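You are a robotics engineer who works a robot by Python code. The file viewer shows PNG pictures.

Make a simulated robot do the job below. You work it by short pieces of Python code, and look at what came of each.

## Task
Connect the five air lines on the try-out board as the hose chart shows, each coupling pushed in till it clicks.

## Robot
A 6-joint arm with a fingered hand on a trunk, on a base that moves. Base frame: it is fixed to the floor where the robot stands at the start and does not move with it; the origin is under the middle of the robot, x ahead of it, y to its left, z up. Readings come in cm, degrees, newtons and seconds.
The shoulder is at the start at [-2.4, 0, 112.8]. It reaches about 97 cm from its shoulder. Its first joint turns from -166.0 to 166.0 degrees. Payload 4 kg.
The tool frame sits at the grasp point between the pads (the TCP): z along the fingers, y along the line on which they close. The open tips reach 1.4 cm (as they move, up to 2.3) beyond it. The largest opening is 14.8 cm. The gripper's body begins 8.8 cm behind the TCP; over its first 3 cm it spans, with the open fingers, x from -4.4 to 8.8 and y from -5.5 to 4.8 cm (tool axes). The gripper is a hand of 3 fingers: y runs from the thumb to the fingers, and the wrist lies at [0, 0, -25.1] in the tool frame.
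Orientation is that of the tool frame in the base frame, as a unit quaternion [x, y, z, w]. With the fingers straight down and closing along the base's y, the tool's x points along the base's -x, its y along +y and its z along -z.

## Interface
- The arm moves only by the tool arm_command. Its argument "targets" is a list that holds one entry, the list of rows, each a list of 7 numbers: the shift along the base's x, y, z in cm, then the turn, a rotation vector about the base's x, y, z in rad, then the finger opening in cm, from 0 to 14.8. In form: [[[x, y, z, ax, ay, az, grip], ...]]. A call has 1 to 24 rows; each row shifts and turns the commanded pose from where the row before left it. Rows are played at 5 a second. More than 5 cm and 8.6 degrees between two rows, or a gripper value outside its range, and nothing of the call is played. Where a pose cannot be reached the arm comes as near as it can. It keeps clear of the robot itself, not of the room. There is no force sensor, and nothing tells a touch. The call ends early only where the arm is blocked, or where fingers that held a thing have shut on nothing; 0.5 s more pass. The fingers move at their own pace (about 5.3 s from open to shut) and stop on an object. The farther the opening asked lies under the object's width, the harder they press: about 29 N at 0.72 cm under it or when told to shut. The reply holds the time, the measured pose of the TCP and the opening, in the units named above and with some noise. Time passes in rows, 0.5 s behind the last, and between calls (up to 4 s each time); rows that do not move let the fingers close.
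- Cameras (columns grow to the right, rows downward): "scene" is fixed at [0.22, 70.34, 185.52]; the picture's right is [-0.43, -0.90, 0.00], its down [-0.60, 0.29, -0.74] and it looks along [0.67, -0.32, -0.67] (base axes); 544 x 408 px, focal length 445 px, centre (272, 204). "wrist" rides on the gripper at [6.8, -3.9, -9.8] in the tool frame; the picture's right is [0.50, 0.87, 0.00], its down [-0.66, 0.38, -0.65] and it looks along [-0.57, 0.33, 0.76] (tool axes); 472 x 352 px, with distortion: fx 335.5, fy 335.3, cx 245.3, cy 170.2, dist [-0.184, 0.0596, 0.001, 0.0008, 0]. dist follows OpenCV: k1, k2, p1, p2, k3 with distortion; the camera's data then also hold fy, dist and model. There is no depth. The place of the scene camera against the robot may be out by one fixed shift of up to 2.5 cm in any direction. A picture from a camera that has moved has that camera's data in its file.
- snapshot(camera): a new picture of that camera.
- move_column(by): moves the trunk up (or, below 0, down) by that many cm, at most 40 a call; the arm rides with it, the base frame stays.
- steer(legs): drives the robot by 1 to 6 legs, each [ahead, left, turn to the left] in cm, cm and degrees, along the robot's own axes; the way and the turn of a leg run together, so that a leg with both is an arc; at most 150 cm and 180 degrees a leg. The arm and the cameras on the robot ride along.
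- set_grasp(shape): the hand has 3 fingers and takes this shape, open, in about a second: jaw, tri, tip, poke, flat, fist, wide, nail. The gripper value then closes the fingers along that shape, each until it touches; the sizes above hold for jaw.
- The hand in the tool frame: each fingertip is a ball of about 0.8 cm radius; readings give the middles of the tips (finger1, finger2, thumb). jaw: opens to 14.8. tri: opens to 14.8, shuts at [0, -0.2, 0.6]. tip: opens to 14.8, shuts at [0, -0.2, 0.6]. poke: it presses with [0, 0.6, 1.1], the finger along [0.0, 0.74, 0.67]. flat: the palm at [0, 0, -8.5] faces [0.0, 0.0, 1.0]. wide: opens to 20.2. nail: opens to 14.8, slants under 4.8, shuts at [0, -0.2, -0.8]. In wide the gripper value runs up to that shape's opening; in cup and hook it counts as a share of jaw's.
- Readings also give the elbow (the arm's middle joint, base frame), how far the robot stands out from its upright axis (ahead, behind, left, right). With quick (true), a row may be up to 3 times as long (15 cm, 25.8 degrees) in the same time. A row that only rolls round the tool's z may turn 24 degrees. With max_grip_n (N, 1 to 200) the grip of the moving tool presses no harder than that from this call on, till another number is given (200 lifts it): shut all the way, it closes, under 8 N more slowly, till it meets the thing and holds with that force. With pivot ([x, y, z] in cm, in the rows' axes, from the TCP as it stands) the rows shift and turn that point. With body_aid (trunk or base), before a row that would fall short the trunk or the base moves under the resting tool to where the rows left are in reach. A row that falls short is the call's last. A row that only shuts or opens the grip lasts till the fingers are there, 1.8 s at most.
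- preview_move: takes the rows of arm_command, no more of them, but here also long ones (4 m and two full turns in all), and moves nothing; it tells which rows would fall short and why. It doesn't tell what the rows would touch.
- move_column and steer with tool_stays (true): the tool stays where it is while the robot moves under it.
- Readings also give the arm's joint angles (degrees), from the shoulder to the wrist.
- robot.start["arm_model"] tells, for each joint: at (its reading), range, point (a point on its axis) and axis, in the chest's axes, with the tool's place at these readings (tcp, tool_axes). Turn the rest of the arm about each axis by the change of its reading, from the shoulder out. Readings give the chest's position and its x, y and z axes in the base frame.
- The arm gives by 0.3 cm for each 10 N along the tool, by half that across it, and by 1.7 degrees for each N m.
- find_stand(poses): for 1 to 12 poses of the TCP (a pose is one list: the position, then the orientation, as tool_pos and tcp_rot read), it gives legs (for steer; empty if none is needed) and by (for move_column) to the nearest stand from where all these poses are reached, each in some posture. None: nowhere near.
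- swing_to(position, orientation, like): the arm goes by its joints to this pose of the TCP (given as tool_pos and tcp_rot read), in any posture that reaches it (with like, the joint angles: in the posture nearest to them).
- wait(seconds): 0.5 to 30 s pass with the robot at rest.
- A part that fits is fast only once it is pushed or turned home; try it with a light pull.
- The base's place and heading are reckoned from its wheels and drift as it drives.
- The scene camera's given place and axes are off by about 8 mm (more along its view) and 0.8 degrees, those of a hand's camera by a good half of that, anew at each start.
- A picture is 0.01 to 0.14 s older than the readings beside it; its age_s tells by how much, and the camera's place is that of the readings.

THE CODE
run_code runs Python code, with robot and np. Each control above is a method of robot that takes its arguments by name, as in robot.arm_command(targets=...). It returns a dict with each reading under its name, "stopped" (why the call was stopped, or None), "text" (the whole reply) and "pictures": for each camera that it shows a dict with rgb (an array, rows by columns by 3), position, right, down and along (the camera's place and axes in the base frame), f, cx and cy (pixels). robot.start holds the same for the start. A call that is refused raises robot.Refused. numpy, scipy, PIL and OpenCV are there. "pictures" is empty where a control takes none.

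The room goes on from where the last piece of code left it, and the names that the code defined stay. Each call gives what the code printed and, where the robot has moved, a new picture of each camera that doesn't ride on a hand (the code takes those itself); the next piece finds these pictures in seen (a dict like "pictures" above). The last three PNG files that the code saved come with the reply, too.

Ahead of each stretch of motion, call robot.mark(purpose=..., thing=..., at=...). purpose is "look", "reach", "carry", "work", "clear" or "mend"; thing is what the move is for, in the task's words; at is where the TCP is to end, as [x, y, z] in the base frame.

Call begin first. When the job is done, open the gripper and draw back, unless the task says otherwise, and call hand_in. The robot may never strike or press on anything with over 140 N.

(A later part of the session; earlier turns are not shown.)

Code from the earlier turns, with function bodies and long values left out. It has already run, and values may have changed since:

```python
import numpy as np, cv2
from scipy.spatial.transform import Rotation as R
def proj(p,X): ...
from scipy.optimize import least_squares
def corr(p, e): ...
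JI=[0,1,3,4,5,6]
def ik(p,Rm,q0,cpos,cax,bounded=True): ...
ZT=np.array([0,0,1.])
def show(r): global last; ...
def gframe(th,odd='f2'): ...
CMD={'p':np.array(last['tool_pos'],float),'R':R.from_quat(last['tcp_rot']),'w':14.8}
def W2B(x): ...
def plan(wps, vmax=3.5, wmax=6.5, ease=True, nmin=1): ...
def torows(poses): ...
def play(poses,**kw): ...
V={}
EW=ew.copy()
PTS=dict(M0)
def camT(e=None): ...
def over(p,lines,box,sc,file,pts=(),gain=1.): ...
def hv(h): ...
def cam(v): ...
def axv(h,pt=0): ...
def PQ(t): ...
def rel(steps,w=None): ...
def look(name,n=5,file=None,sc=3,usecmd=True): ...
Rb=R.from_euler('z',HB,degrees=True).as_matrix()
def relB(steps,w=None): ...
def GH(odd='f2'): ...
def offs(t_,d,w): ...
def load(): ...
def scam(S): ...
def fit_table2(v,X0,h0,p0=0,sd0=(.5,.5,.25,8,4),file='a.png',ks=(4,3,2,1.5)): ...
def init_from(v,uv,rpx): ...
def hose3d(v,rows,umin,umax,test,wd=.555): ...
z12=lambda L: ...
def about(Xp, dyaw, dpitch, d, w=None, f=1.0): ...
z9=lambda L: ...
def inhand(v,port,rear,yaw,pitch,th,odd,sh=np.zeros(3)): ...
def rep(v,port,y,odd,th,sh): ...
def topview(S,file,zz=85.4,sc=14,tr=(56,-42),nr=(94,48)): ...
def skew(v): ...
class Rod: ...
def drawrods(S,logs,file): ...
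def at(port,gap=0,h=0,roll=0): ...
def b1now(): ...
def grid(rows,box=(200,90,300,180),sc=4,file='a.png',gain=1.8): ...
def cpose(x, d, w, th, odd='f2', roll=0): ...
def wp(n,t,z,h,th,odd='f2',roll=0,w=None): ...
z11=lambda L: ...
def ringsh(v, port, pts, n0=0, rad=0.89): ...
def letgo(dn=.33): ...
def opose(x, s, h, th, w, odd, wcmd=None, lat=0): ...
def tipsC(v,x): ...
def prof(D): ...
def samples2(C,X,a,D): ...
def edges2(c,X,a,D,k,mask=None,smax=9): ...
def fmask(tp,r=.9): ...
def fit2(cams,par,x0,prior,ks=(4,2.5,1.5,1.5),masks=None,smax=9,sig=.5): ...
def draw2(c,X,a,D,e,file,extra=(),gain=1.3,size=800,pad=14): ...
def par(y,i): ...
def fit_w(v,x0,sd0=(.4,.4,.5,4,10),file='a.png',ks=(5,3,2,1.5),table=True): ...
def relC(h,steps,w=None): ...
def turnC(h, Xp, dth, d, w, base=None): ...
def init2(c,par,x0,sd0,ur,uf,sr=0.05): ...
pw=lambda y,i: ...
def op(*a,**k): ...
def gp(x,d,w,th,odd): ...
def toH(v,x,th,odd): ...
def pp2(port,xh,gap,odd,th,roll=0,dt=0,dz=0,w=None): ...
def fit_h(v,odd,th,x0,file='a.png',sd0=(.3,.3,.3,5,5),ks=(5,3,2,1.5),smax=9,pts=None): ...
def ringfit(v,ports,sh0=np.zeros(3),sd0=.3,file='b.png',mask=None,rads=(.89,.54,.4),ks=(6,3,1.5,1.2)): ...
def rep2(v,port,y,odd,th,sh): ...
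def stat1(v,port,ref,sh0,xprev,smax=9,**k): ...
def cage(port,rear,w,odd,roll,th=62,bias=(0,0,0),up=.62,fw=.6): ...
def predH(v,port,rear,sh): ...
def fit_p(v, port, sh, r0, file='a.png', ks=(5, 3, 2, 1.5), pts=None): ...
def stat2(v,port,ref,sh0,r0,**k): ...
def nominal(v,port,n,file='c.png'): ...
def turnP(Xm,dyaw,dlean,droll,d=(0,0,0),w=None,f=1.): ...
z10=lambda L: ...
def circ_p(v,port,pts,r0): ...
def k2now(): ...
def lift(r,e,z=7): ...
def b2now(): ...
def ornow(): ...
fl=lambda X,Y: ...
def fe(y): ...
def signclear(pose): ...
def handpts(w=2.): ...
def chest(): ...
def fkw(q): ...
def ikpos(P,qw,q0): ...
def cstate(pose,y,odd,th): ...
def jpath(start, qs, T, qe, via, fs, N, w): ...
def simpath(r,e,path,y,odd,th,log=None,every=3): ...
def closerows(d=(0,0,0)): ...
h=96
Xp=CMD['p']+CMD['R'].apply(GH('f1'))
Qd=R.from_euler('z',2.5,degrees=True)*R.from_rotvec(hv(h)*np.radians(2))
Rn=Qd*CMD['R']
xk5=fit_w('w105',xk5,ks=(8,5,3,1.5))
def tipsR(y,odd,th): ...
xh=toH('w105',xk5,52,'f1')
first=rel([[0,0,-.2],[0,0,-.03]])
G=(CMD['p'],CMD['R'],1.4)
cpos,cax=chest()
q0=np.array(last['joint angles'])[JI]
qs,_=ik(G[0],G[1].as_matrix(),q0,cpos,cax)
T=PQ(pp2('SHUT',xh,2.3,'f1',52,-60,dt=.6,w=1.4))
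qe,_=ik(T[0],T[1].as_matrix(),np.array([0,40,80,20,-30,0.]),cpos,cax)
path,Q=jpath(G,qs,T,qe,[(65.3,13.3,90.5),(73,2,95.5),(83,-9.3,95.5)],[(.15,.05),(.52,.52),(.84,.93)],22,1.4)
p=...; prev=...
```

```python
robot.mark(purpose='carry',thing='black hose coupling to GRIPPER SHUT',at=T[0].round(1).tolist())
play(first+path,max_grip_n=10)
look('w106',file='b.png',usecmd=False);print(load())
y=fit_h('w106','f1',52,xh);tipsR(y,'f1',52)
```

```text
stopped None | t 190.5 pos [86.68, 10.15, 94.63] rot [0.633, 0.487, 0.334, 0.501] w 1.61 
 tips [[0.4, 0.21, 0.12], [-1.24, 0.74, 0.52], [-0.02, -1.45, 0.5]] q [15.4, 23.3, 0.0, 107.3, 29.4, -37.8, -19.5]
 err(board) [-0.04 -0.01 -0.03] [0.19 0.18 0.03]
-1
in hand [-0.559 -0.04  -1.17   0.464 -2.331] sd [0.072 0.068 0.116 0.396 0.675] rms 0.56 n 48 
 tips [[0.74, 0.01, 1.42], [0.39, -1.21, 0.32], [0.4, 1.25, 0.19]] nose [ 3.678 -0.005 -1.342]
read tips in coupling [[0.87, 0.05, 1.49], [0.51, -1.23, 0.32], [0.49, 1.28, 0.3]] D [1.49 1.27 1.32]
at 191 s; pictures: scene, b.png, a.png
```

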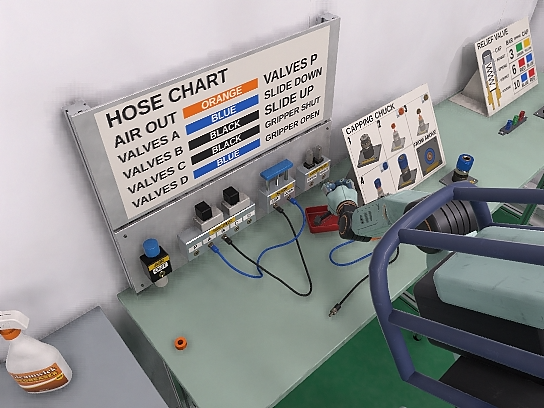

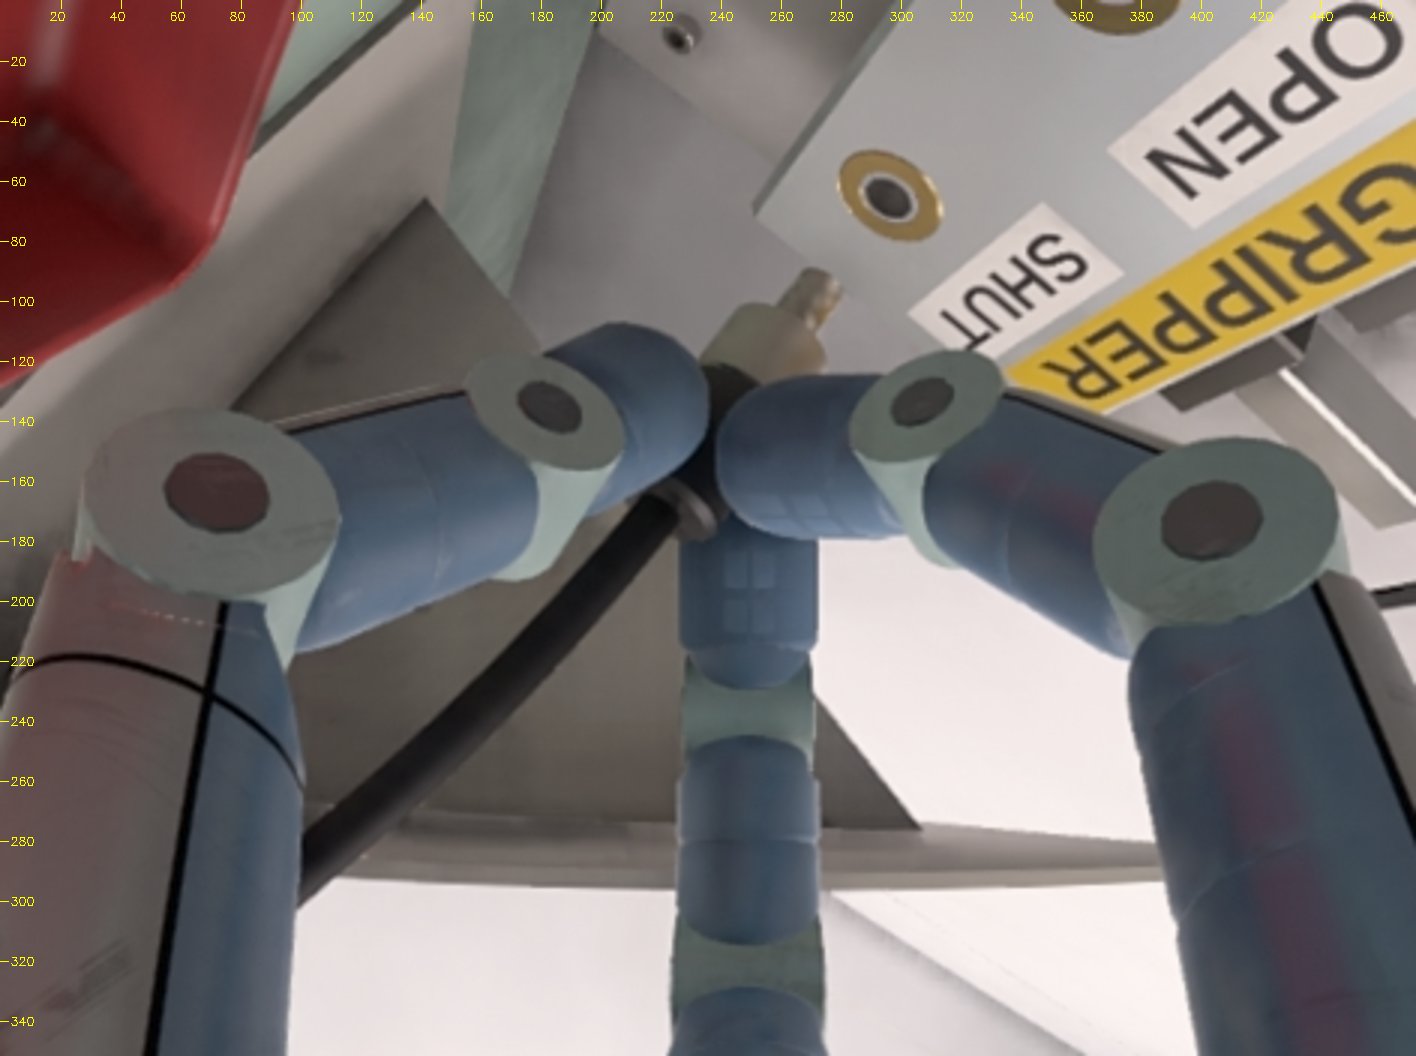

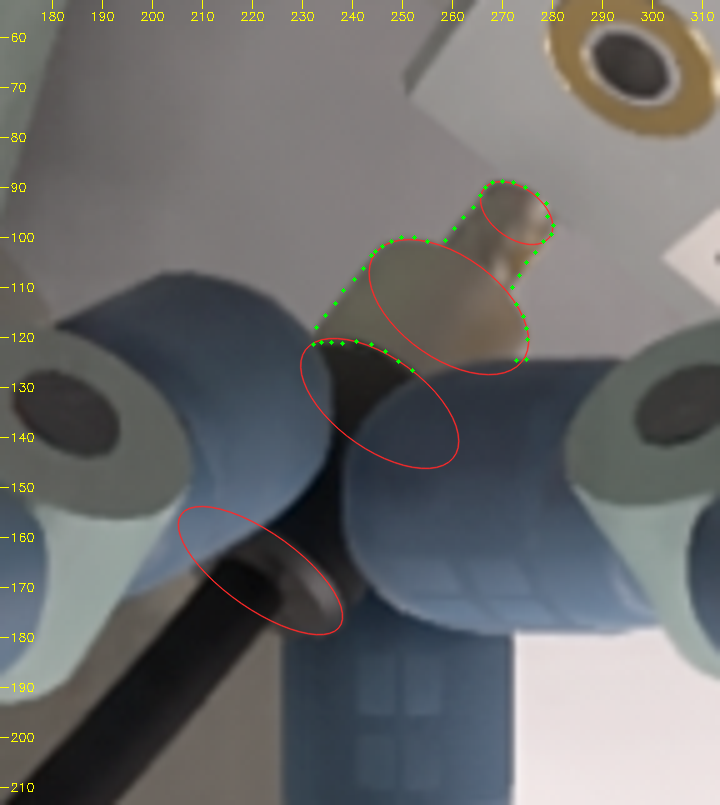

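```python
print({k:W2B(v).round(2).tolist() for k,v in PTS.items()})
sh=ringfit('w106',['SHUT'],sd0=.3,ks=(10,5,3,1.5,1.2),rads=(.89,))
ray=W2B(PTS['SHUT']-cam('w106')['position']);ray/=np.linalg.norm(ray);print('ray',ray,'sh at n=0',sh-ray*sh[0]/ray[0])
rep2('w106','SHUT',y,'f1',52,sh)
for k,v in V.items():
    if k[0]=='w':
        try:
            c=cam(k);u=proj(c,np.array([PTS['SHUT'],PTS['OPEN']]));d=(PTS['SHUT']-c['position']);
            if d@c['along']/np.linalg.norm(d)>.7 and ((u>5).all(1)&(u<[467,347]).all(1)).any(): print(k,u.round(0).tolist(),W2B(c['position']).round(0))
        except Exception as e: pass
print({k:v['sh'].round(2).tolist() for k,v in V.items() if 'sh' in v})
```

```text
{'OUT': [92.18, 43.83, 94.21], 'P': [92.17, 33.33, 94.21], 'A': [92.17, 28.82, 94.21], 'B': [92.17, 24.33, 94.21], 'C': [92.17, 19.83, 94.21], 'D': [92.18, 15.33, 94.2], 'UP': [92.17, 5.52, 94.21], 'DOWN': [92.19, 0.12, 94.21], 'OPEN': [92.2, -9.47, 94.21], 'SHUT': [92.22, -14.89, 94.21], 'b1L_t': [68.07, 45.88, 85.64], 'b1L_r': [72.1, 43.93, 85.61], 'b1R_t': [63.54, 38.49, 85.45], 'b1R_r': [67.52, 36.9, 86.07], 'k1F_t': [82.09, 10.17, 85.41], 'k1F_r': [80.95, 14.5, 85.77], 'k1N_t': [76.44, 9.81, 85.65], 'k1N_r': [75.64, 14.0, 85.78], 'k2F_t': [64.84, 17.96, 85.66], 'k2F_r': [64.18, 13.69, 86.09], 'k2N_t': [58.88, 18.73, 85.74], 'k2N_r': [58.3, 14.43, 85.98], 'nut': [77.29, 49.15, 86.31], 'scrTL': [96.49, 48.35, 108.04], 'scrBL': [96.37, 48.29, 89.03], 'tabBL': [100.73, 53.3, 85.68], 'signBL': [74.06, -18.88, 85.89], 'signback': [93.17, -19.3, 85.66], 'tr1': [89.68, -5.66, 88.16], 'tr2': [84.04, -14.63, 88.05], 'tr3': [76.67, -9.84, 88.58], 'tr4': [82.2, -1.0, 88.66], 'oF_t': [66.18, -40.77, 86.19], 'oF_r': [67.55, -36.65, 86.19], 'oN_t': [60.39, -39.2, 86.19], 'oN_r': [61.77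, -34.88, 86.19], 'b2F_t': [66.28, -27.37, 86.19], 'b2F_r': [67.44, -23.22, 86.19], 'b2N_t': [60.09, -26.0, 86.19], 'b2N_r': [61.49, -21.91, 86.19]}
ring shift [ 3.659 -3.976  0.198] sd [0.12  0.131 0.017] n 33
ray [ 0.667 -0.741  0.072] sh at n=0 [ 0.     0.087 -0.199]
nose [-6.014  4.209 -0.304] rear [-10.25    4.396  -0.367] yaw,pitch [-2.5  0.9]
w3 [[19.0, 184.0], [46.0, 185.0]] [ 48.  26. 117.]
w4 [[148.0, 200.0], [172.0, 196.0]] [ 57.  26. 107.]
w0 [[56.0, 214.0], [77.0, 218.0]] [ 22.  16. 146.]
w1 [[30.0, 265.0], [53.0, 270.0]] [ 22.  16. 131.]
w5 [[294.0, 229.0], [308.0, 232.0]] [79. 26. 92.]
w6 [[295.0, 231.0], [311.0, 238.0]] [79. 25. 88.]
w7 [[297.0, 234.0], [312.0, 242.0]] [79. 25. 88.]
w8 [[297.0, 234.0], [312.0, 242.0]] [79. 25. 88.]
w9 [[313.0, 227.0], [328.0, 233.0]] [80. 25. 89.]
w10 [[324.0, 223.0], [338.0, 232.0]] [80. 25. 87.]
w11 [[324.0, 223.0], [338.0, 232.0]] [80. 25. 87.]
w12 [[323.0, 211.0], [338.0, 218.0]] [80. 25. 89.]
w22 [[335.0, 207.0], [355.0, 211.0]] [73. 26. 90.]
w23 [[370.0, 223.0], [390.0, 231.0]] [74. 25. 87.]
w42 [[149.0, 166.0], [181.0, 159.0]] [ 69.  16. 103.]
w46 [[339.0, 184.0], [370.0, 179.0]] [69. 17. 98.]
w47 [[-11.0, 109.0], [73.0, 105.0]] [75. -0. 97.]
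w50 [[146.0, 267.0], [197.0, 255.0]] [ 77.   6. 101.]
w51 [[170.0, 297.0], [215.0, 292.0]] [74.  9. 98.]
w52 [[196.0, 315.0], [238.0, 316.0]] [76. 10. 94.]
w53 [[235.0, 326.0], [278.0, 312.0]] [74.  9. 93.]
w54 [[241.0, 335.0], [281.0, 322.0]] [74. 10. 92.]
w55 [[245.0, 239.0], [283.0, 242.0]] [68. 12. 91.]
w56 [[424.0, 254.0], [466.0, 265.0]] [73. 12. 89.]
w57 [[430.0, 272.0], [472.0, 282.0]] [73. 13. 89.]
w58 [[-11.0, 108.0], [73.0, 105.0]] [75. -0. 97.]
w63 [[-37.0, 144.0], [51.0, 142.0]] [77.  1. 95.]
w67 [[-13.0, 174.0], [67.0, 149.0]] [75. -0. 96.]
w68 [[-7.0, 228.0], [72.0, 194.0]] [76. -0. 93.]
w69 [[-22.0, 239.0], [61.0, 204.0]] [77.  0. 93.]
w70 [[-26.0, 242.0], [58.0, 207.0]] [78.  0. 93.]
w71 [[-35.0, 248.0], [51.0, 212.0]] [78.  0. 93.]
w72 [[-33.0, 242.0], [53.0, 206.0]] [78.  0. 93.]
w73 [[-25.0, 189.0], [53.0, 154.0]] [76.  0. 96.]
w84 [[383.0, 314.0], [380.0, 304.0]] [ 82.  37. 102.]
w85 [[371.0, 338.0], [367.0, 329.0]] [ 83.  37. 103.]
w86 [[370.0, 343.0], [366.0, 333.0]] [ 84.  37. 102.]
w87 [[368.0, 345.0], [365.0, 337.0]] [ 84.  37. 103.]
w88 [[368.0, 347.0], [364.0, 338.0]] [ 85.  37. 103.]
w89 [[324.0, 344.0], [323.0, 336.0]] [ 83.  37. 100.]
w90 [[324.0, 347.0], [322.0, 339.0]] [ 83.  37. 100.]
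w91 [[322.0, 349.0], [320.0, 341.0]] [ 83.  37. 100.]
w92 [[321.0, 349.0], [319.0, 341.0]] [ 84.  37. 100.]
w93 [[321.0, 349.0], [319.0, 341.0]] [ 84.  37. 100.]
w94 [[320.0, 350.0], [318.0, 342.0]] [ 84.  37. 100.]
w95 [[322.0, 349.0], [320.0, 341.0]] [ 84.  37. 100.]
w96 [[299.0, 340.0], [297.0, 333.0]] [83. 38. 99.]
w97 [[293.0, 343.0], [291.0, 336.0]] [84. 38. 98.]
w98 [[293.0, 340.0], [292.0, 333.0]] [84. 38. 98.]
w106 [[297.0, 63.0], [372.0, -15.0]] [81. -3. 93.]
{'w35': [-0.11, 0.04, -0.06], 'w36': [-0.09, -0.05, -0.03], 'w37': [-0.03, -0.06, 0.02], 'w38': [-0.04, -0.0, -0.0], 'w39': [-0.04, -0.01, 0.01], 'w40': [-0.15, 0.06, -0.03], 'w41': [-0.14, 0.03, -0.04], 'w49': [0.01, 0.02, 0.05], 'w60': [-0.05, 0.01, -0.01], 'w62': [-0.06, -0.03, -0.06], 'w63': [-0.13, -0.06, -0.02], 'w68': [-0.05, -0.18, -0.14], 'w69': [-0.01, -0.1, -0.01], 'w70': [-0.07, -0.07, -0.12], 'w71': [0.01, -0.06, -0.07], 'w72': [-0.04, -0.17, 0.0], 'w86': [-0.02, -0.07, -0.11], 'w87': [-0.09, -0.1, -0.03], 'w88': [-0.05, -0.14, -0.04], 'w89': [-0.07, -0.1, -0.02], 'w90': [-0.06, -0.1, -0.08], 'w91': [-0.11, -0.09, -0.06], 'w92': [-0.04, -0.15, -0.09], 'w93': [-0.06, -0.14, -0.07], 'w94': [0.05, -0.18, 0.0], 'w95': [-0.03, -0.17, -0.0], 'w96': [-0.05, -0.06, -0.04], 'w97': [0.08, -0.07, 0.01], 'w98': [-0.06, -0.04, 0.0]}
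at 191 s; pictures: b.png
```

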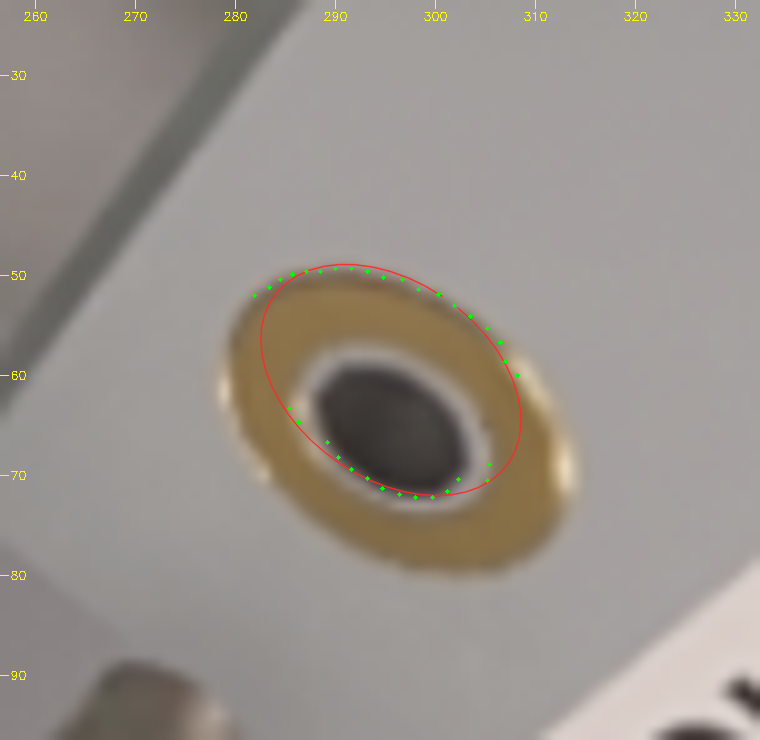

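```python
def holefit(v,port,file='b.png',uv=None,sd=.12):
    c=corr(V[v],EW);u0=proj(c,PTS[port][None])[0] if uv is None else np.array(uv,float)
    g=c['rgb'].astype(float).mean(2);yy,xx=np.mgrid[:352,:472]
    for it in range(4):
        m=((xx-u0[0])**2+(yy-u0[1])**2<11**2);lo=np.percentile(g[m],10);hi=np.percentile(g[m],70);wt=m*np.clip(((lo+hi)/2-g)/((hi-lo)*.3)+.5,0,1);u0=np.array([(wt*xx).sum(),(wt*yy).sum()])/wt.sum()
    o=least_squares(lambda s_:np.r_[(proj(c,(PTS[port]+Rb@(s_-10))[None])[0]-u0)/.2,(s_-10)/sd],np.full(3,10.));sh=o.x-10
    ray=W2B(PTS[port]-c['position']);ray/=np.linalg.norm(ray);print('hole px',u0.round(1),'shift',sh,'ray',ray)
    an=np.linspace(0,2*np.pi,48);U=np.outer(np.cos(an),Rb[:,1])+np.outer(np.sin(an),Rb[:,2]);al=proj(c,PTS[port]+Rb@sh+.89*U)
    if file: over(c,[proj(c,PTS[port]+Rb@sh+r_*U) for r_ in (.89,.54,.4)],(*(al.min(0)-25),*(al.max(0)+25)),10,file,(),1.3)
    return sh,ray
shA,rA=holefit('w85','A','a.png');print('A used',V['w86']['sh'],V['w87']['sh'],'along',V['w86']['sh']@rA,V['w87']['sh']@rA)
s1=ringfit('w85',['A'],shA,sd0=1,ks=(1.5,1.2,1.2),file='a.png');print('along',s1@rA)
sh,ray=holefit('w106','SHUT','b.png')
s2=ringfit('w106',['SHUT'],sh,sd0=1,ks=(1.5,1.2,1.2),file='c.png');print('along',s2@ray)
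yA=fit_h('w85','f1',52,np.array([-.72,-.1,-.95,3.75,-.3]),file='d.png')
```

```text
hole px [278.2  90.1] shift [-0.088 -0.056 -0.037] ray [ 0.603 -0.551 -0.576]
A used [-0.021 -0.069 -0.109] [-0.089 -0.096 -0.034] along 0.08829713428141982 0.019290453159801366
ring shift [ 0.244 -0.381 -0.368] sd [0.036 0.033 0.035] n 121
along 0.5697858820673717
hole px [295.7  65.7] shift [-0.094 -0.082  0.009] ray [ 0.667 -0.741  0.072]
ring shift [ 0.288 -0.512  0.048] sd [0.042 0.048 0.006] n 134
along 0.5754918937849298
in hand [-0.762  0.003 -1.155 -0.745  0.125] sd [0.033 0.04  0.062 0.392 0.573] rms 0.61 n 45 
 tips [[0.98, -0.09, 1.54], [0.61, -1.35, 0.3], [0.55, 1.2, 0.25]] nose [ 3.478 -0.052 -1.145]
at 191 s; pictures: scene, b.png, c.png, d.png
```

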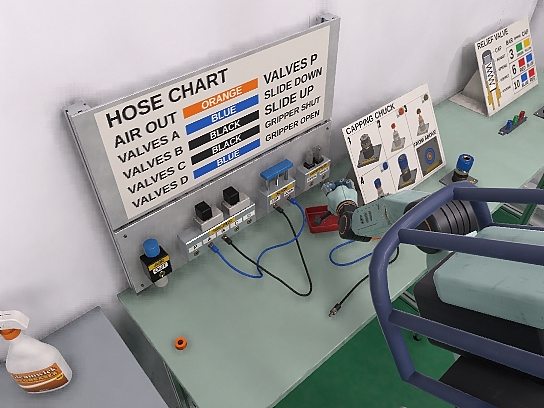

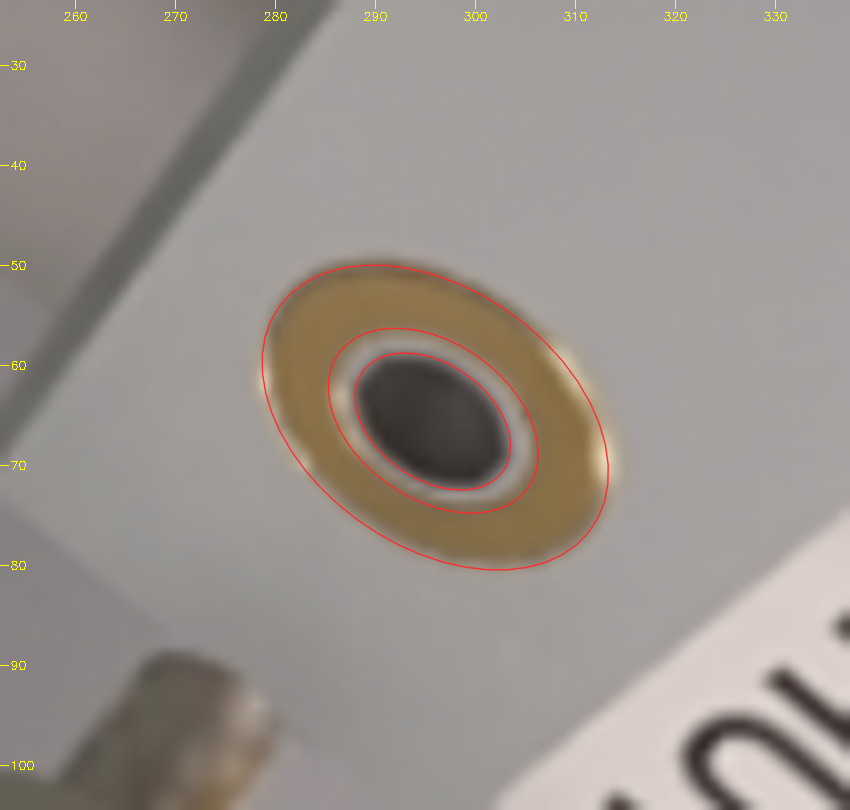

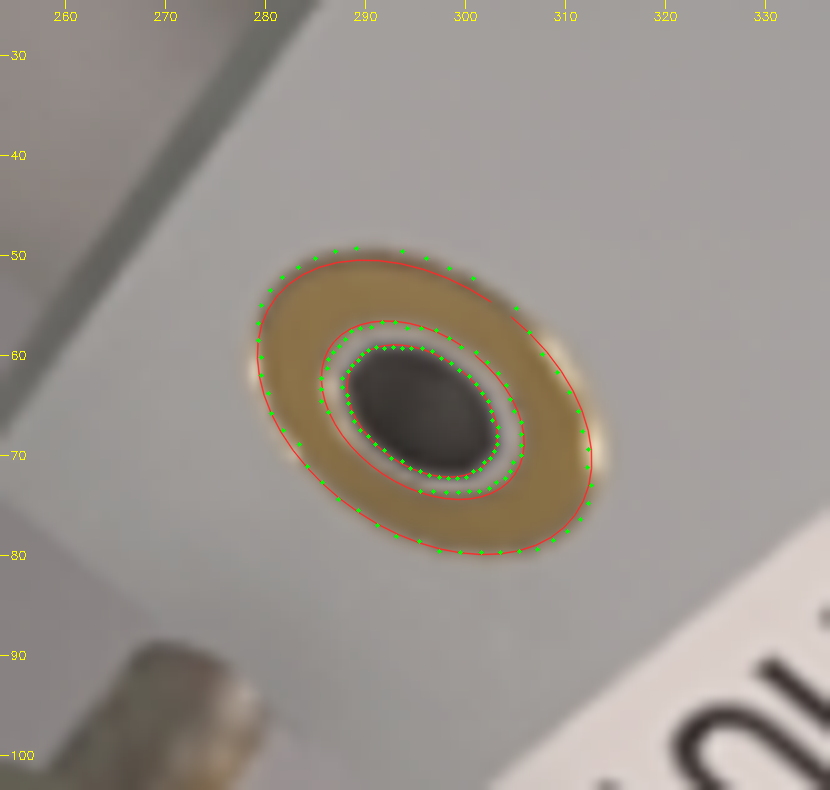

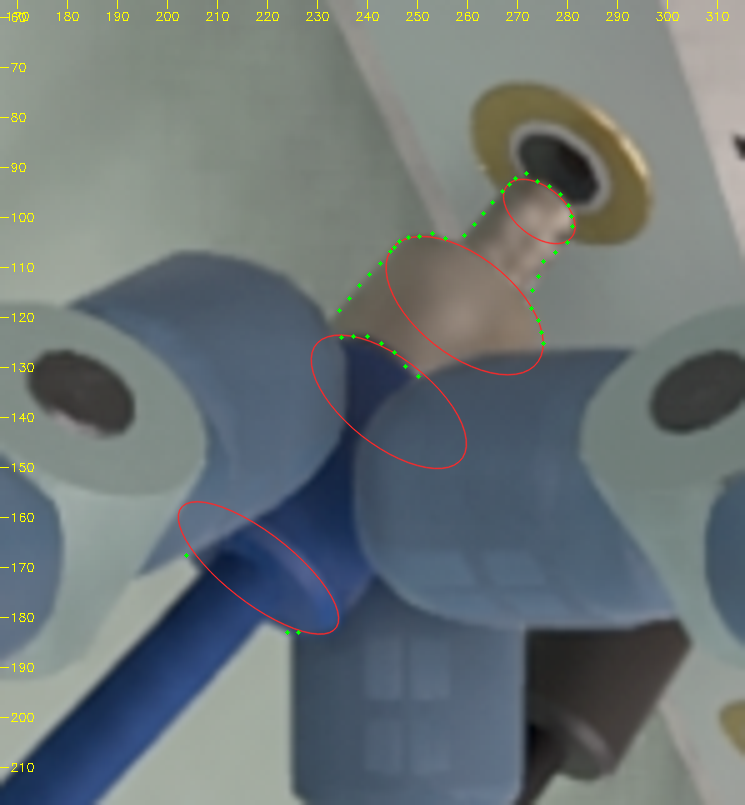

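```python
OD,TH='f1',52
sh=sh+.03*ray;V['w106']['sh']=sh;rep2('w106','SHUT',y,'f1',52,sh)
b=W2B(V['w106']['P']-CMD['p'])-sh;print('bias',b)
t=pp2('SHUT',y,.45,'f1',52,-60,w=1.4);t=offs(t,-b,1.4);print(signclear(PQ(t)))
play(plan([t],vmax=.9,nmin=3))
def stat3(v,port,yprev,along=.03,hole=True,**k):
    look(v,usecmd=False);y=fit_h(v,OD,TH,yprev,ks=(4,2.5,1.5),**k)
    c=corr(V[v],EW);ray=W2B(PTS[port]-c['position']);ray/=np.linalg.norm(ray)
    F=gframe(TH,OD);a=F@axv(y[3],y[4]);ct=camT();m=np.zeros((352,472),np.uint8);an=np.linspace(0,6.283,24);e1=np.cross(a,ZT);e1/=np.linalg.norm(e1);U=np.outer(np.cos(an),e1)+np.outer(np.sin(an),np.cross(a,e1))
    for s0,s1,r_ in ((0,2.98,.85),(2.98,4.3,.45)): cv2.fillConvexPoly(m,cv2.convexHull(proj(ct,np.vstack([F@y[:3]+s*a+r_*U for s in (s0,s1)])).round().astype(np.int32)),1)
    s_=ringfit(v,[port],SH0,sd0=.05,mask=m>0,rads=(.88,),ks=(3,2,1.5));s_=s_-(s_@ray-along)*ray;V[v]['sh']=s_;print('sh',s_)
    e=rep2(v,port,y,OD,TH,s_);print('tcp-port',W2B(V[v]['P']-PTS[port])-s_,'actual-cmd',W2B(V[v]['P']-CMD['p'])-s_,'load',load());return y,e
SH0=sh.copy()
y,e=stat3('w107','SHUT',y)
```

```text
nose [-2.282  0.338 -0.117] rear [-6.517  0.524 -0.181] yaw,pitch [-2.5  0.9]
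bias [-0.014  0.103 -0.055]
1.7048863106246122
stopped None | t 191.6 pos [88.49, 10.13, 94.78] rot [0.623, 0.504, 0.336, 0.494] w 1.62 
 tips [[0.38, 0.3, 0.03], [-1.24, 0.74, 0.52], [-0.02, -1.45, 0.5]] q [16.4, 24.8, 0.0, 103.6, 26.3, -34.5, -18.9]
 err(board) [-0.09 -0.02 -0.05] [-0.11  0.03 -0.29]
in hand [-0.634  0.026 -1.048  0.28  -2.223] sd [0.047 0.046 0.082 0.354 0.572] rms 0.53 n 51 
 tips [[0.87, -0.18, 1.35], [0.44, -1.3, 0.21], [0.44, 1.17, 0.1]] nose [ 3.603  0.046 -1.213]
ring shift [-0.059 -0.07   0.052] sd [0.03  0.035 0.005] n 39
sh [-0.052 -0.078  0.053]
nose [-0.564  0.133  0.016] rear [-4.804  0.156  0.002] yaw,pitch [-0.3  0.2]
tcp-port [-4.209  1.068  0.562] actual-cmd [-0.044  0.121 -0.058] load -1
at 192 s; pictures: scene, a.png, b.png
```

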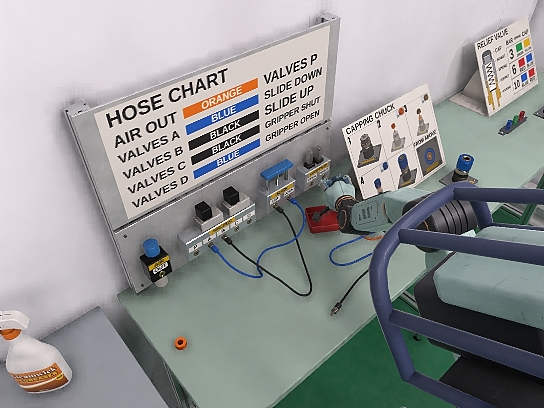

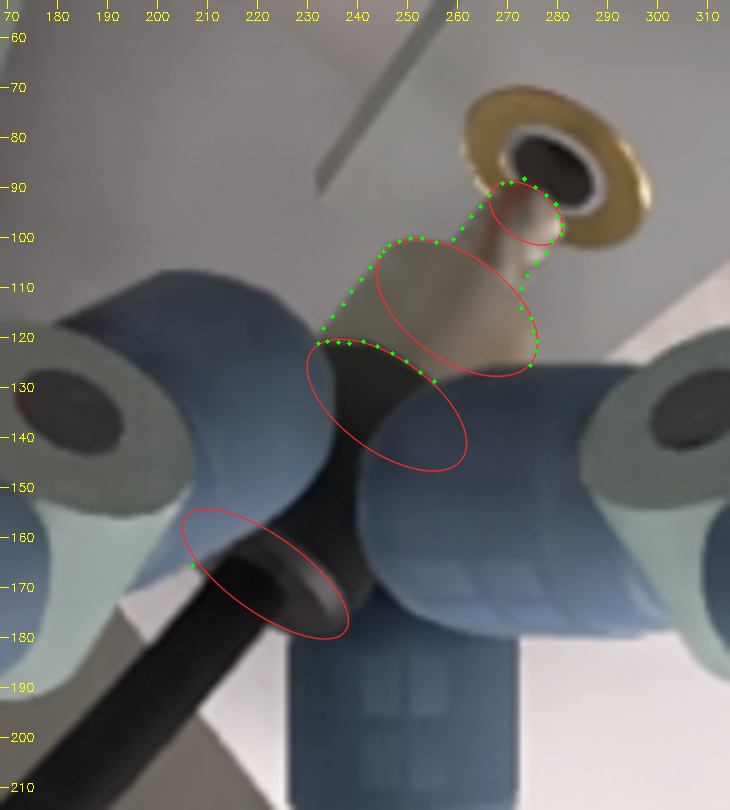

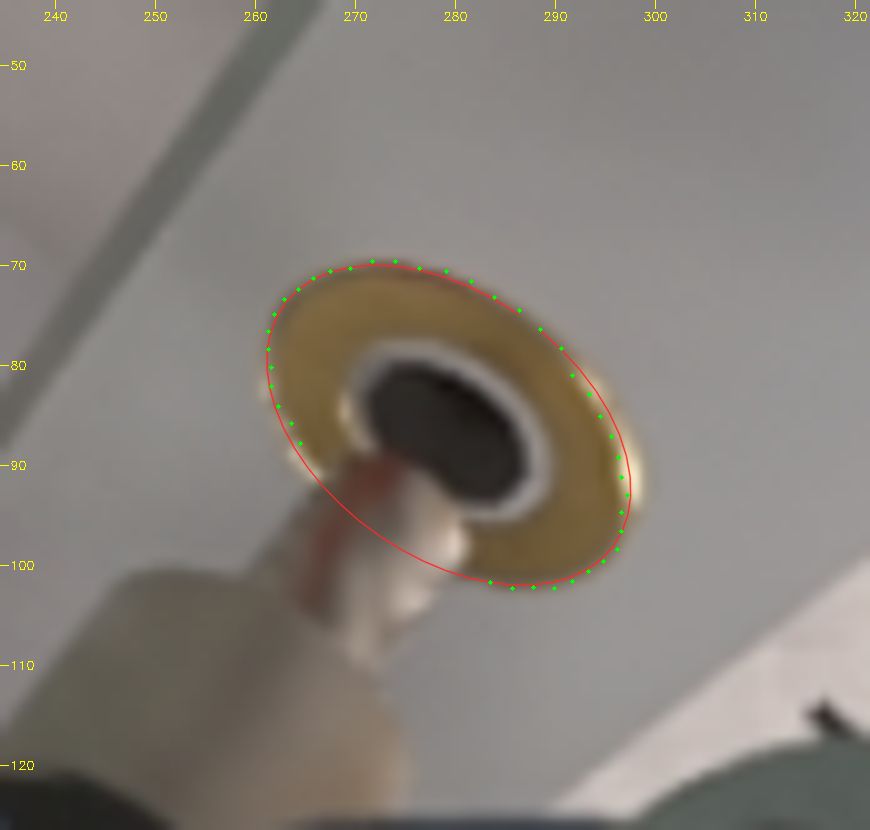

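```python
robot.mark(purpose='work',thing='black hose coupling into GRIPPER SHUT',at=(CMD['p']+Rb@[1.7,-.08,0]).round(1).tolist())
play(relB([[.25,-.08,-.01],[.25,-.01,0],[.22,0,0]]))
y,e=stat3('w108','SHUT',y,smax=3.9)
```

```text
stopped None | t 192.7 pos [89.11, 10.24, 94.79] rot [0.623, 0.505, 0.336, 0.494] w 1.68 
 tips [[0.38, 0.3, 0.03], [-1.24, 0.74, 0.52], [-0.02, -1.45, 0.5]] q [16.3, 25.5, 0.0, 102.0, 26.9, -33.7, -19.6]
 err(board) [-0.19  0.01 -0.03] [-0.13  0.1  -0.22]
in hand [-0.693  0.052 -0.972  1.407 -2.425] sd [0.048 0.05  0.089 0.607 0.927] rms 0.55 n 37 
 tips [[0.91, -0.24, 1.28], [0.56, -1.36, 0.12], [0.54, 1.17, 0.12]] nose [ 3.542  0.156 -1.151]
ring shift [-0.109 -0.077 -0.052] sd [0.032 0.04  0.005] n 39
sh [-0.084 -0.108 -0.049]
nose [ 0.073  0.157 -0.009] rear [-4.167  0.142  0.059] yaw,pitch [ 0.2 -0.9]
tcp-port [-3.511  0.978  0.606] actual-cmd [-0.066  0.122 -0.004] load 1
at 193 s; pictures: scene, a.png, b.png
```

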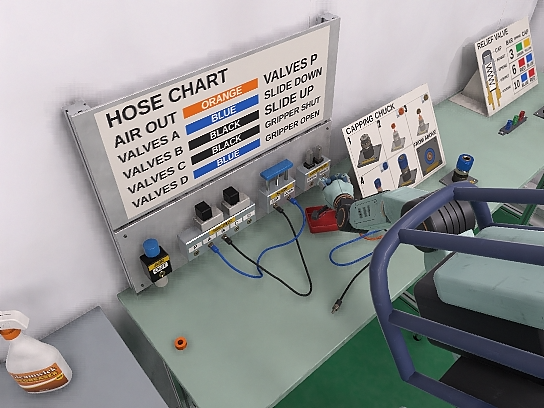

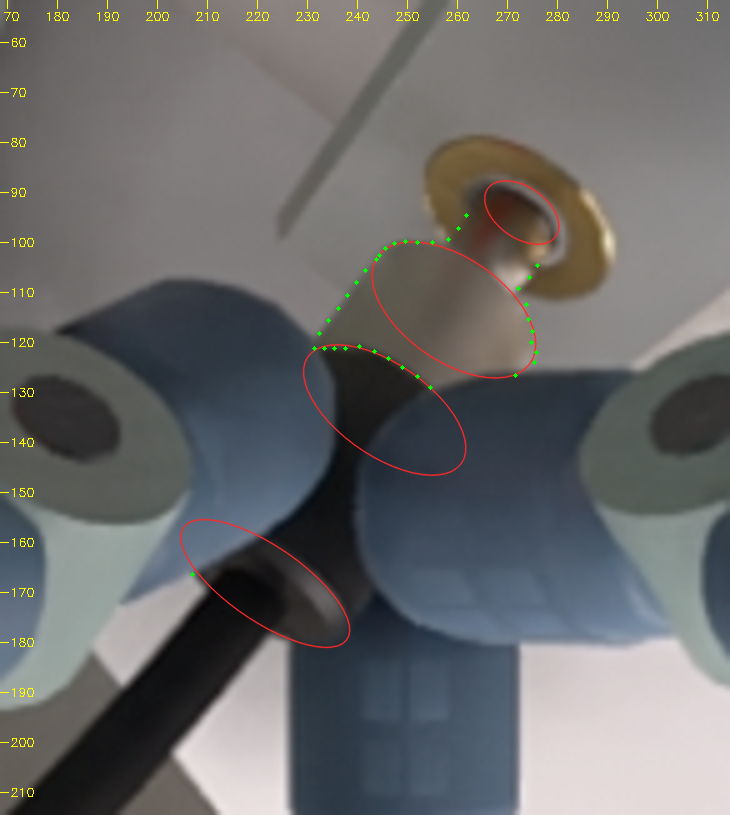

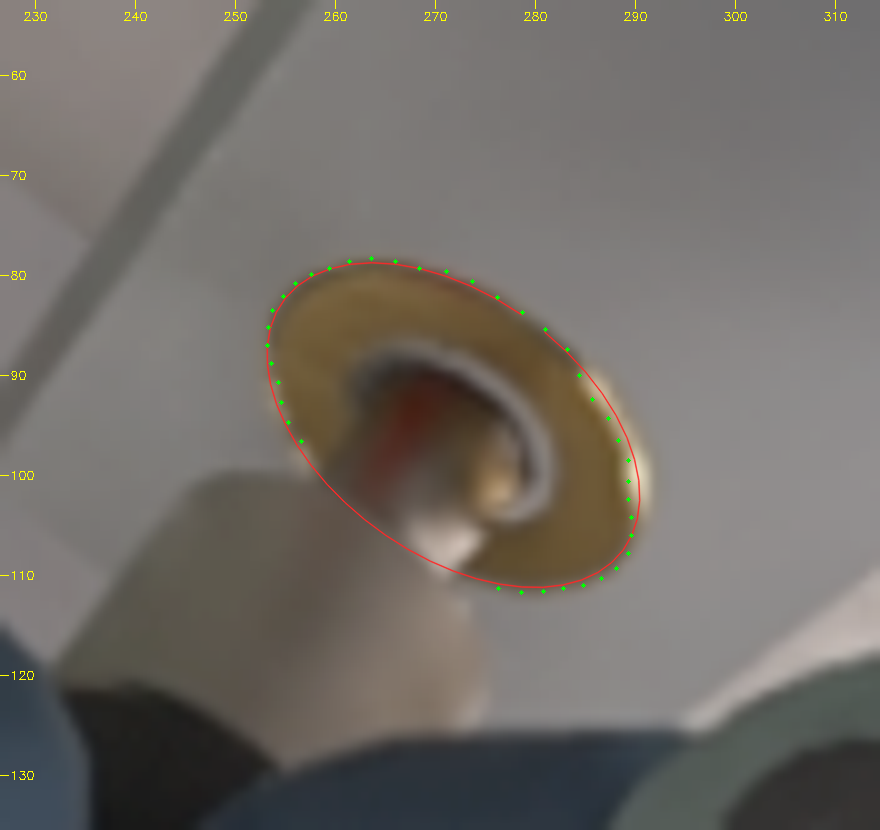

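```python
play(relB([[.25,-.02,0],[.25,0,0],[.25,0,0]]))
y,e=stat3('w109','SHUT',y,smax=3.5);tipsR(y,OD,TH)
```

```text
stopped None | t 193.7 pos [89.7, 10.44, 95.06] rot [0.624, 0.504, 0.337, 0.494] w 1.76 
 tips [[0.4, 0.28, 0.03], [-1.2, 0.74, 0.34], [-0.02, -1.45, 0.5]] q [16.1, 26.0, 0.0, 100.7, 28.0, -33.1, -20.7]
 err(board) [-0.31  0.07  0.24] [-0.01 -0.03 -0.3 ]
in hand [-0.743  0.02  -0.98   3.188 -2.677] sd [0.043 0.045 0.091 0.732 1.121] rms 0.52 n 31 
 tips [[0.86, -0.16, 1.42], [0.45, -1.32, 0.18], [0.57, 1.15, 0.07]] nose [ 3.486  0.256 -1.178]
ring shift [-0.012 -0.038  0.037] sd [0.041 0.054 0.005] n 24
sh [-0.01  -0.042  0.037]
nose [ 0.539  0.183 -0.01 ] rear [-3.696  0.124  0.175] yaw,pitch [ 0.8 -2.5]
tcp-port [-2.991  0.982  0.702] actual-cmd [-0.296  0.146  0.092] load 6
read tips in coupling [[1.0, -0.12, 1.39], [0.52, -1.29, 0.27], [0.74, 1.19, 0.12]] D [1.4  1.32 1.19]
at 194 s; pictures: scene, a.png, b.png
```

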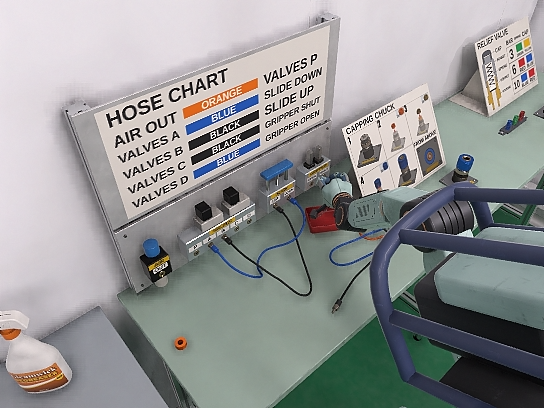

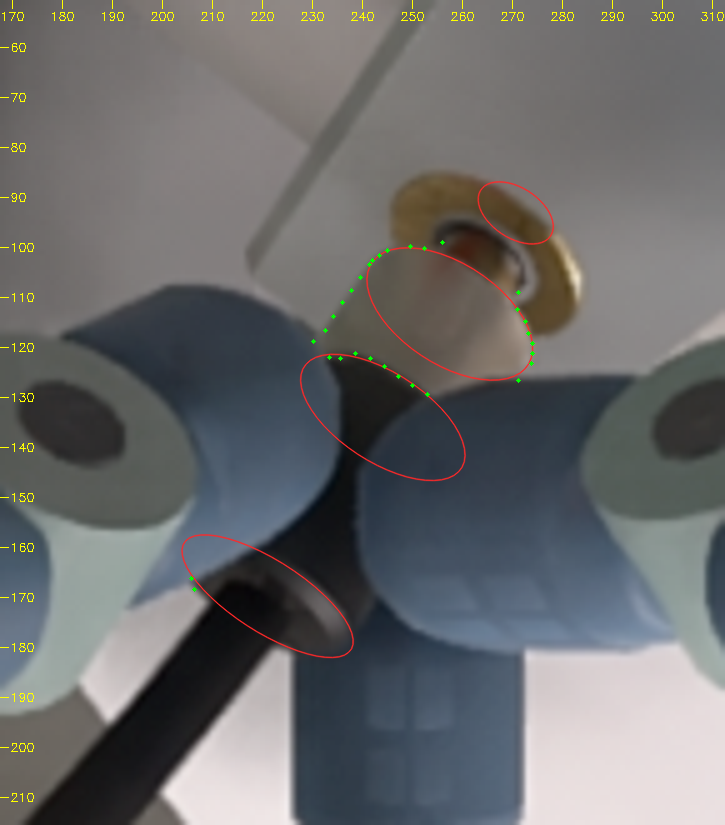

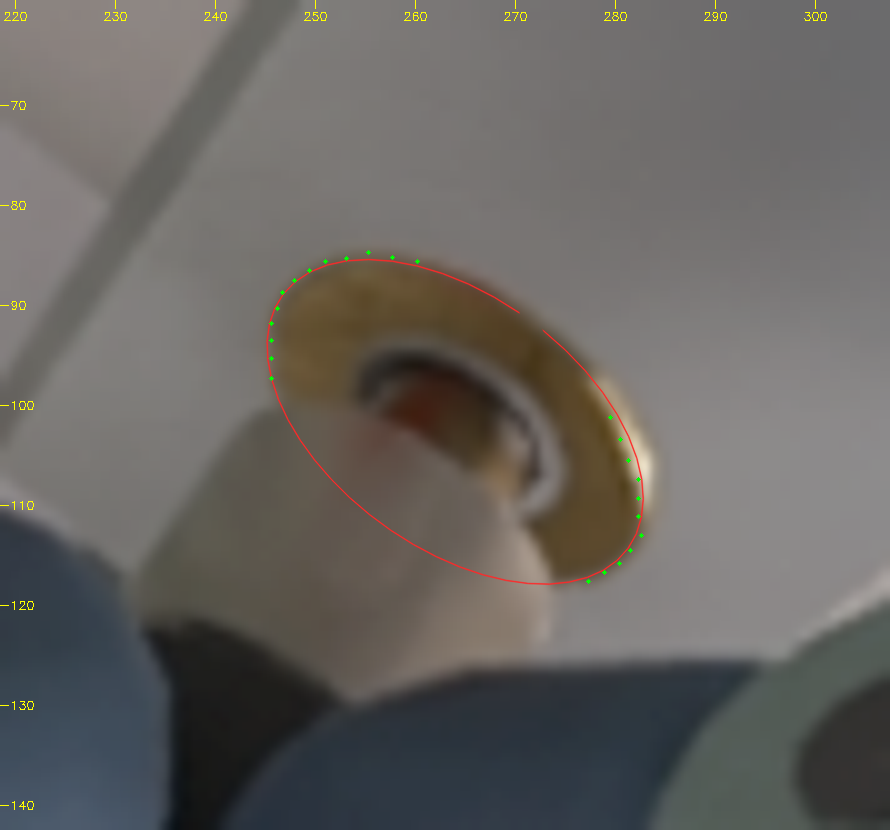

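```python
play(relB([[.05,0,-.15],[.25,-.02,-.06],[.25,-.02,-.05]],1.1),max_grip_n=14)
y,e=stat3('w110','SHUT',y,smax=3.0);tipsR(y,OD,TH)
```

```text
stopped None | t 194.7 pos [89.96, 10.5, 94.8] rot [0.624, 0.504, 0.337, 0.494] w 1.78 
 tips [[0.27, 0.23, -0.13], [-1.3, 0.55, 0.43], [-0.02, -1.45, 0.5]] q [15.9, 26.6, 0.0, 100.0, 28.4, -33.0, -21.1]
 err(board) [-0.6   0.1   0.24] [-0.01 -0.03 -0.3 ]
in hand [-0.775 -0.123 -1.219  6.831  4.558] sd [0.07  0.058 0.131 0.836 1.393] rms 0.82 n 20 
 tips [[0.91, -0.06, 1.48], [0.37, -1.12, 0.22], [0.81, 1.31, 0.26]] nose [ 3.421  0.38  -0.882]
ring shift [-0.068 -0.064  0.016] sd [0.035 0.045 0.007] n 16
sh [-0.059 -0.076  0.017]
nose [ 0.8    0.532 -0.096] rear [-3.387 -0.116  0.057] yaw,pitch [ 8.8 -2.1]
tcp-port [-2.654  1.02   0.581] actual-cmd [-0.509  0.224  0.23 ] load 14
read tips in coupling [[1.01, -0.05, 1.5], [0.49, -1.07, 0.25], [0.89, 1.27, 0.26]] D [1.5  1.09 1.3 ]
at 195 s; pictures: scene, a.png, b.png
```

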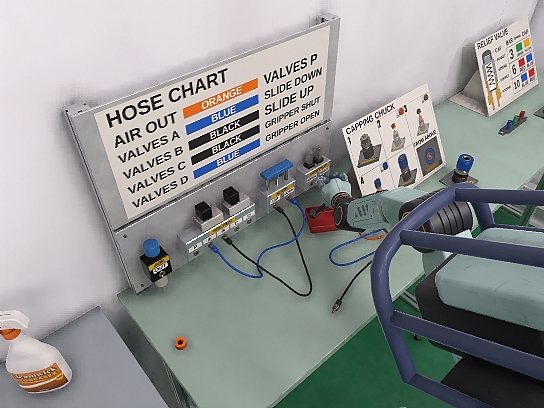

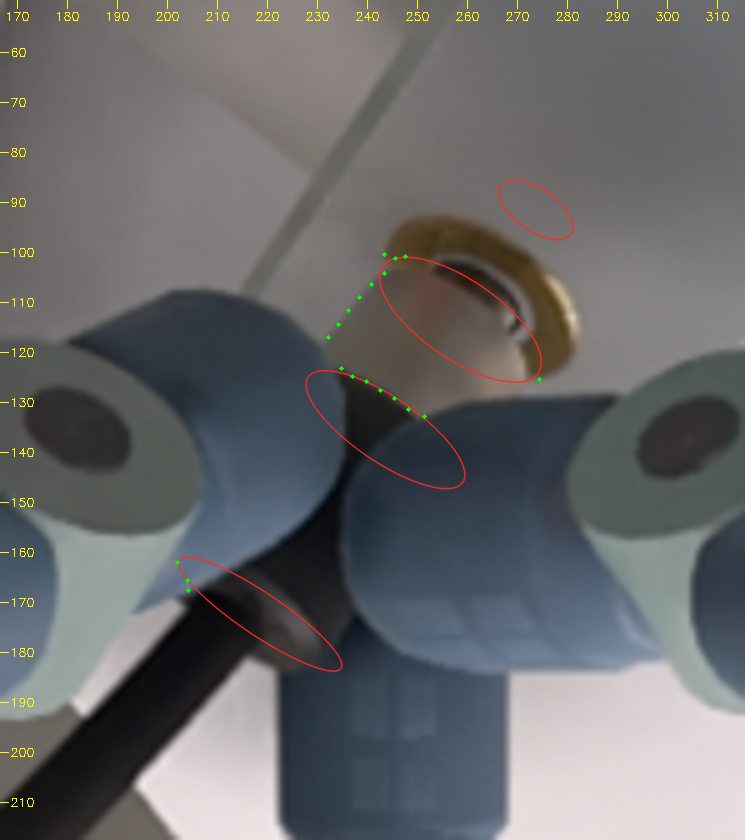

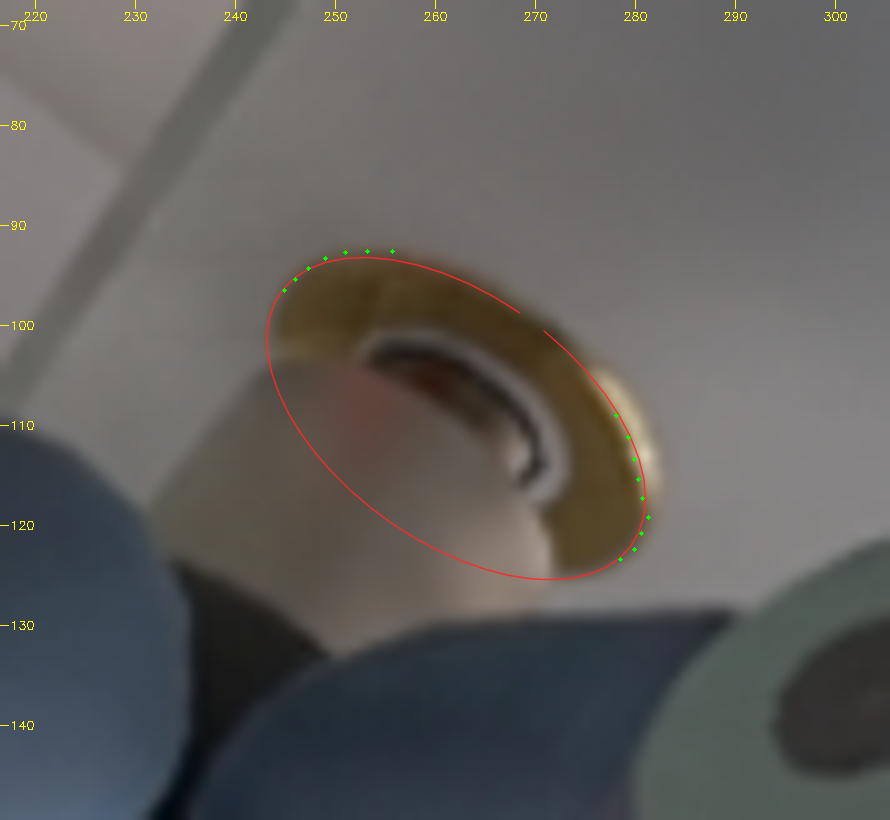

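```python
yp=fit_p('w110','SHUT',V['w110']['sh'],np.array([-3.4,0,0.]))
nominal('w110','SHUT',-3.42,'c.png')
nominal('w98','A',-2.98,'d.png')
```

```text
rear [-3.383 -0.126 -0.092] depth 0.86 mouth [ 0.001 -0.007] sd [0.043 0.094 0.038] n 25 
 tips [[0.8, 1.36, 0.9], [0.48, -0.32, 1.2], [0.64, 0.98, -0.9]]
at 195 s; pictures: scene, a.png, c.png, d.png
```

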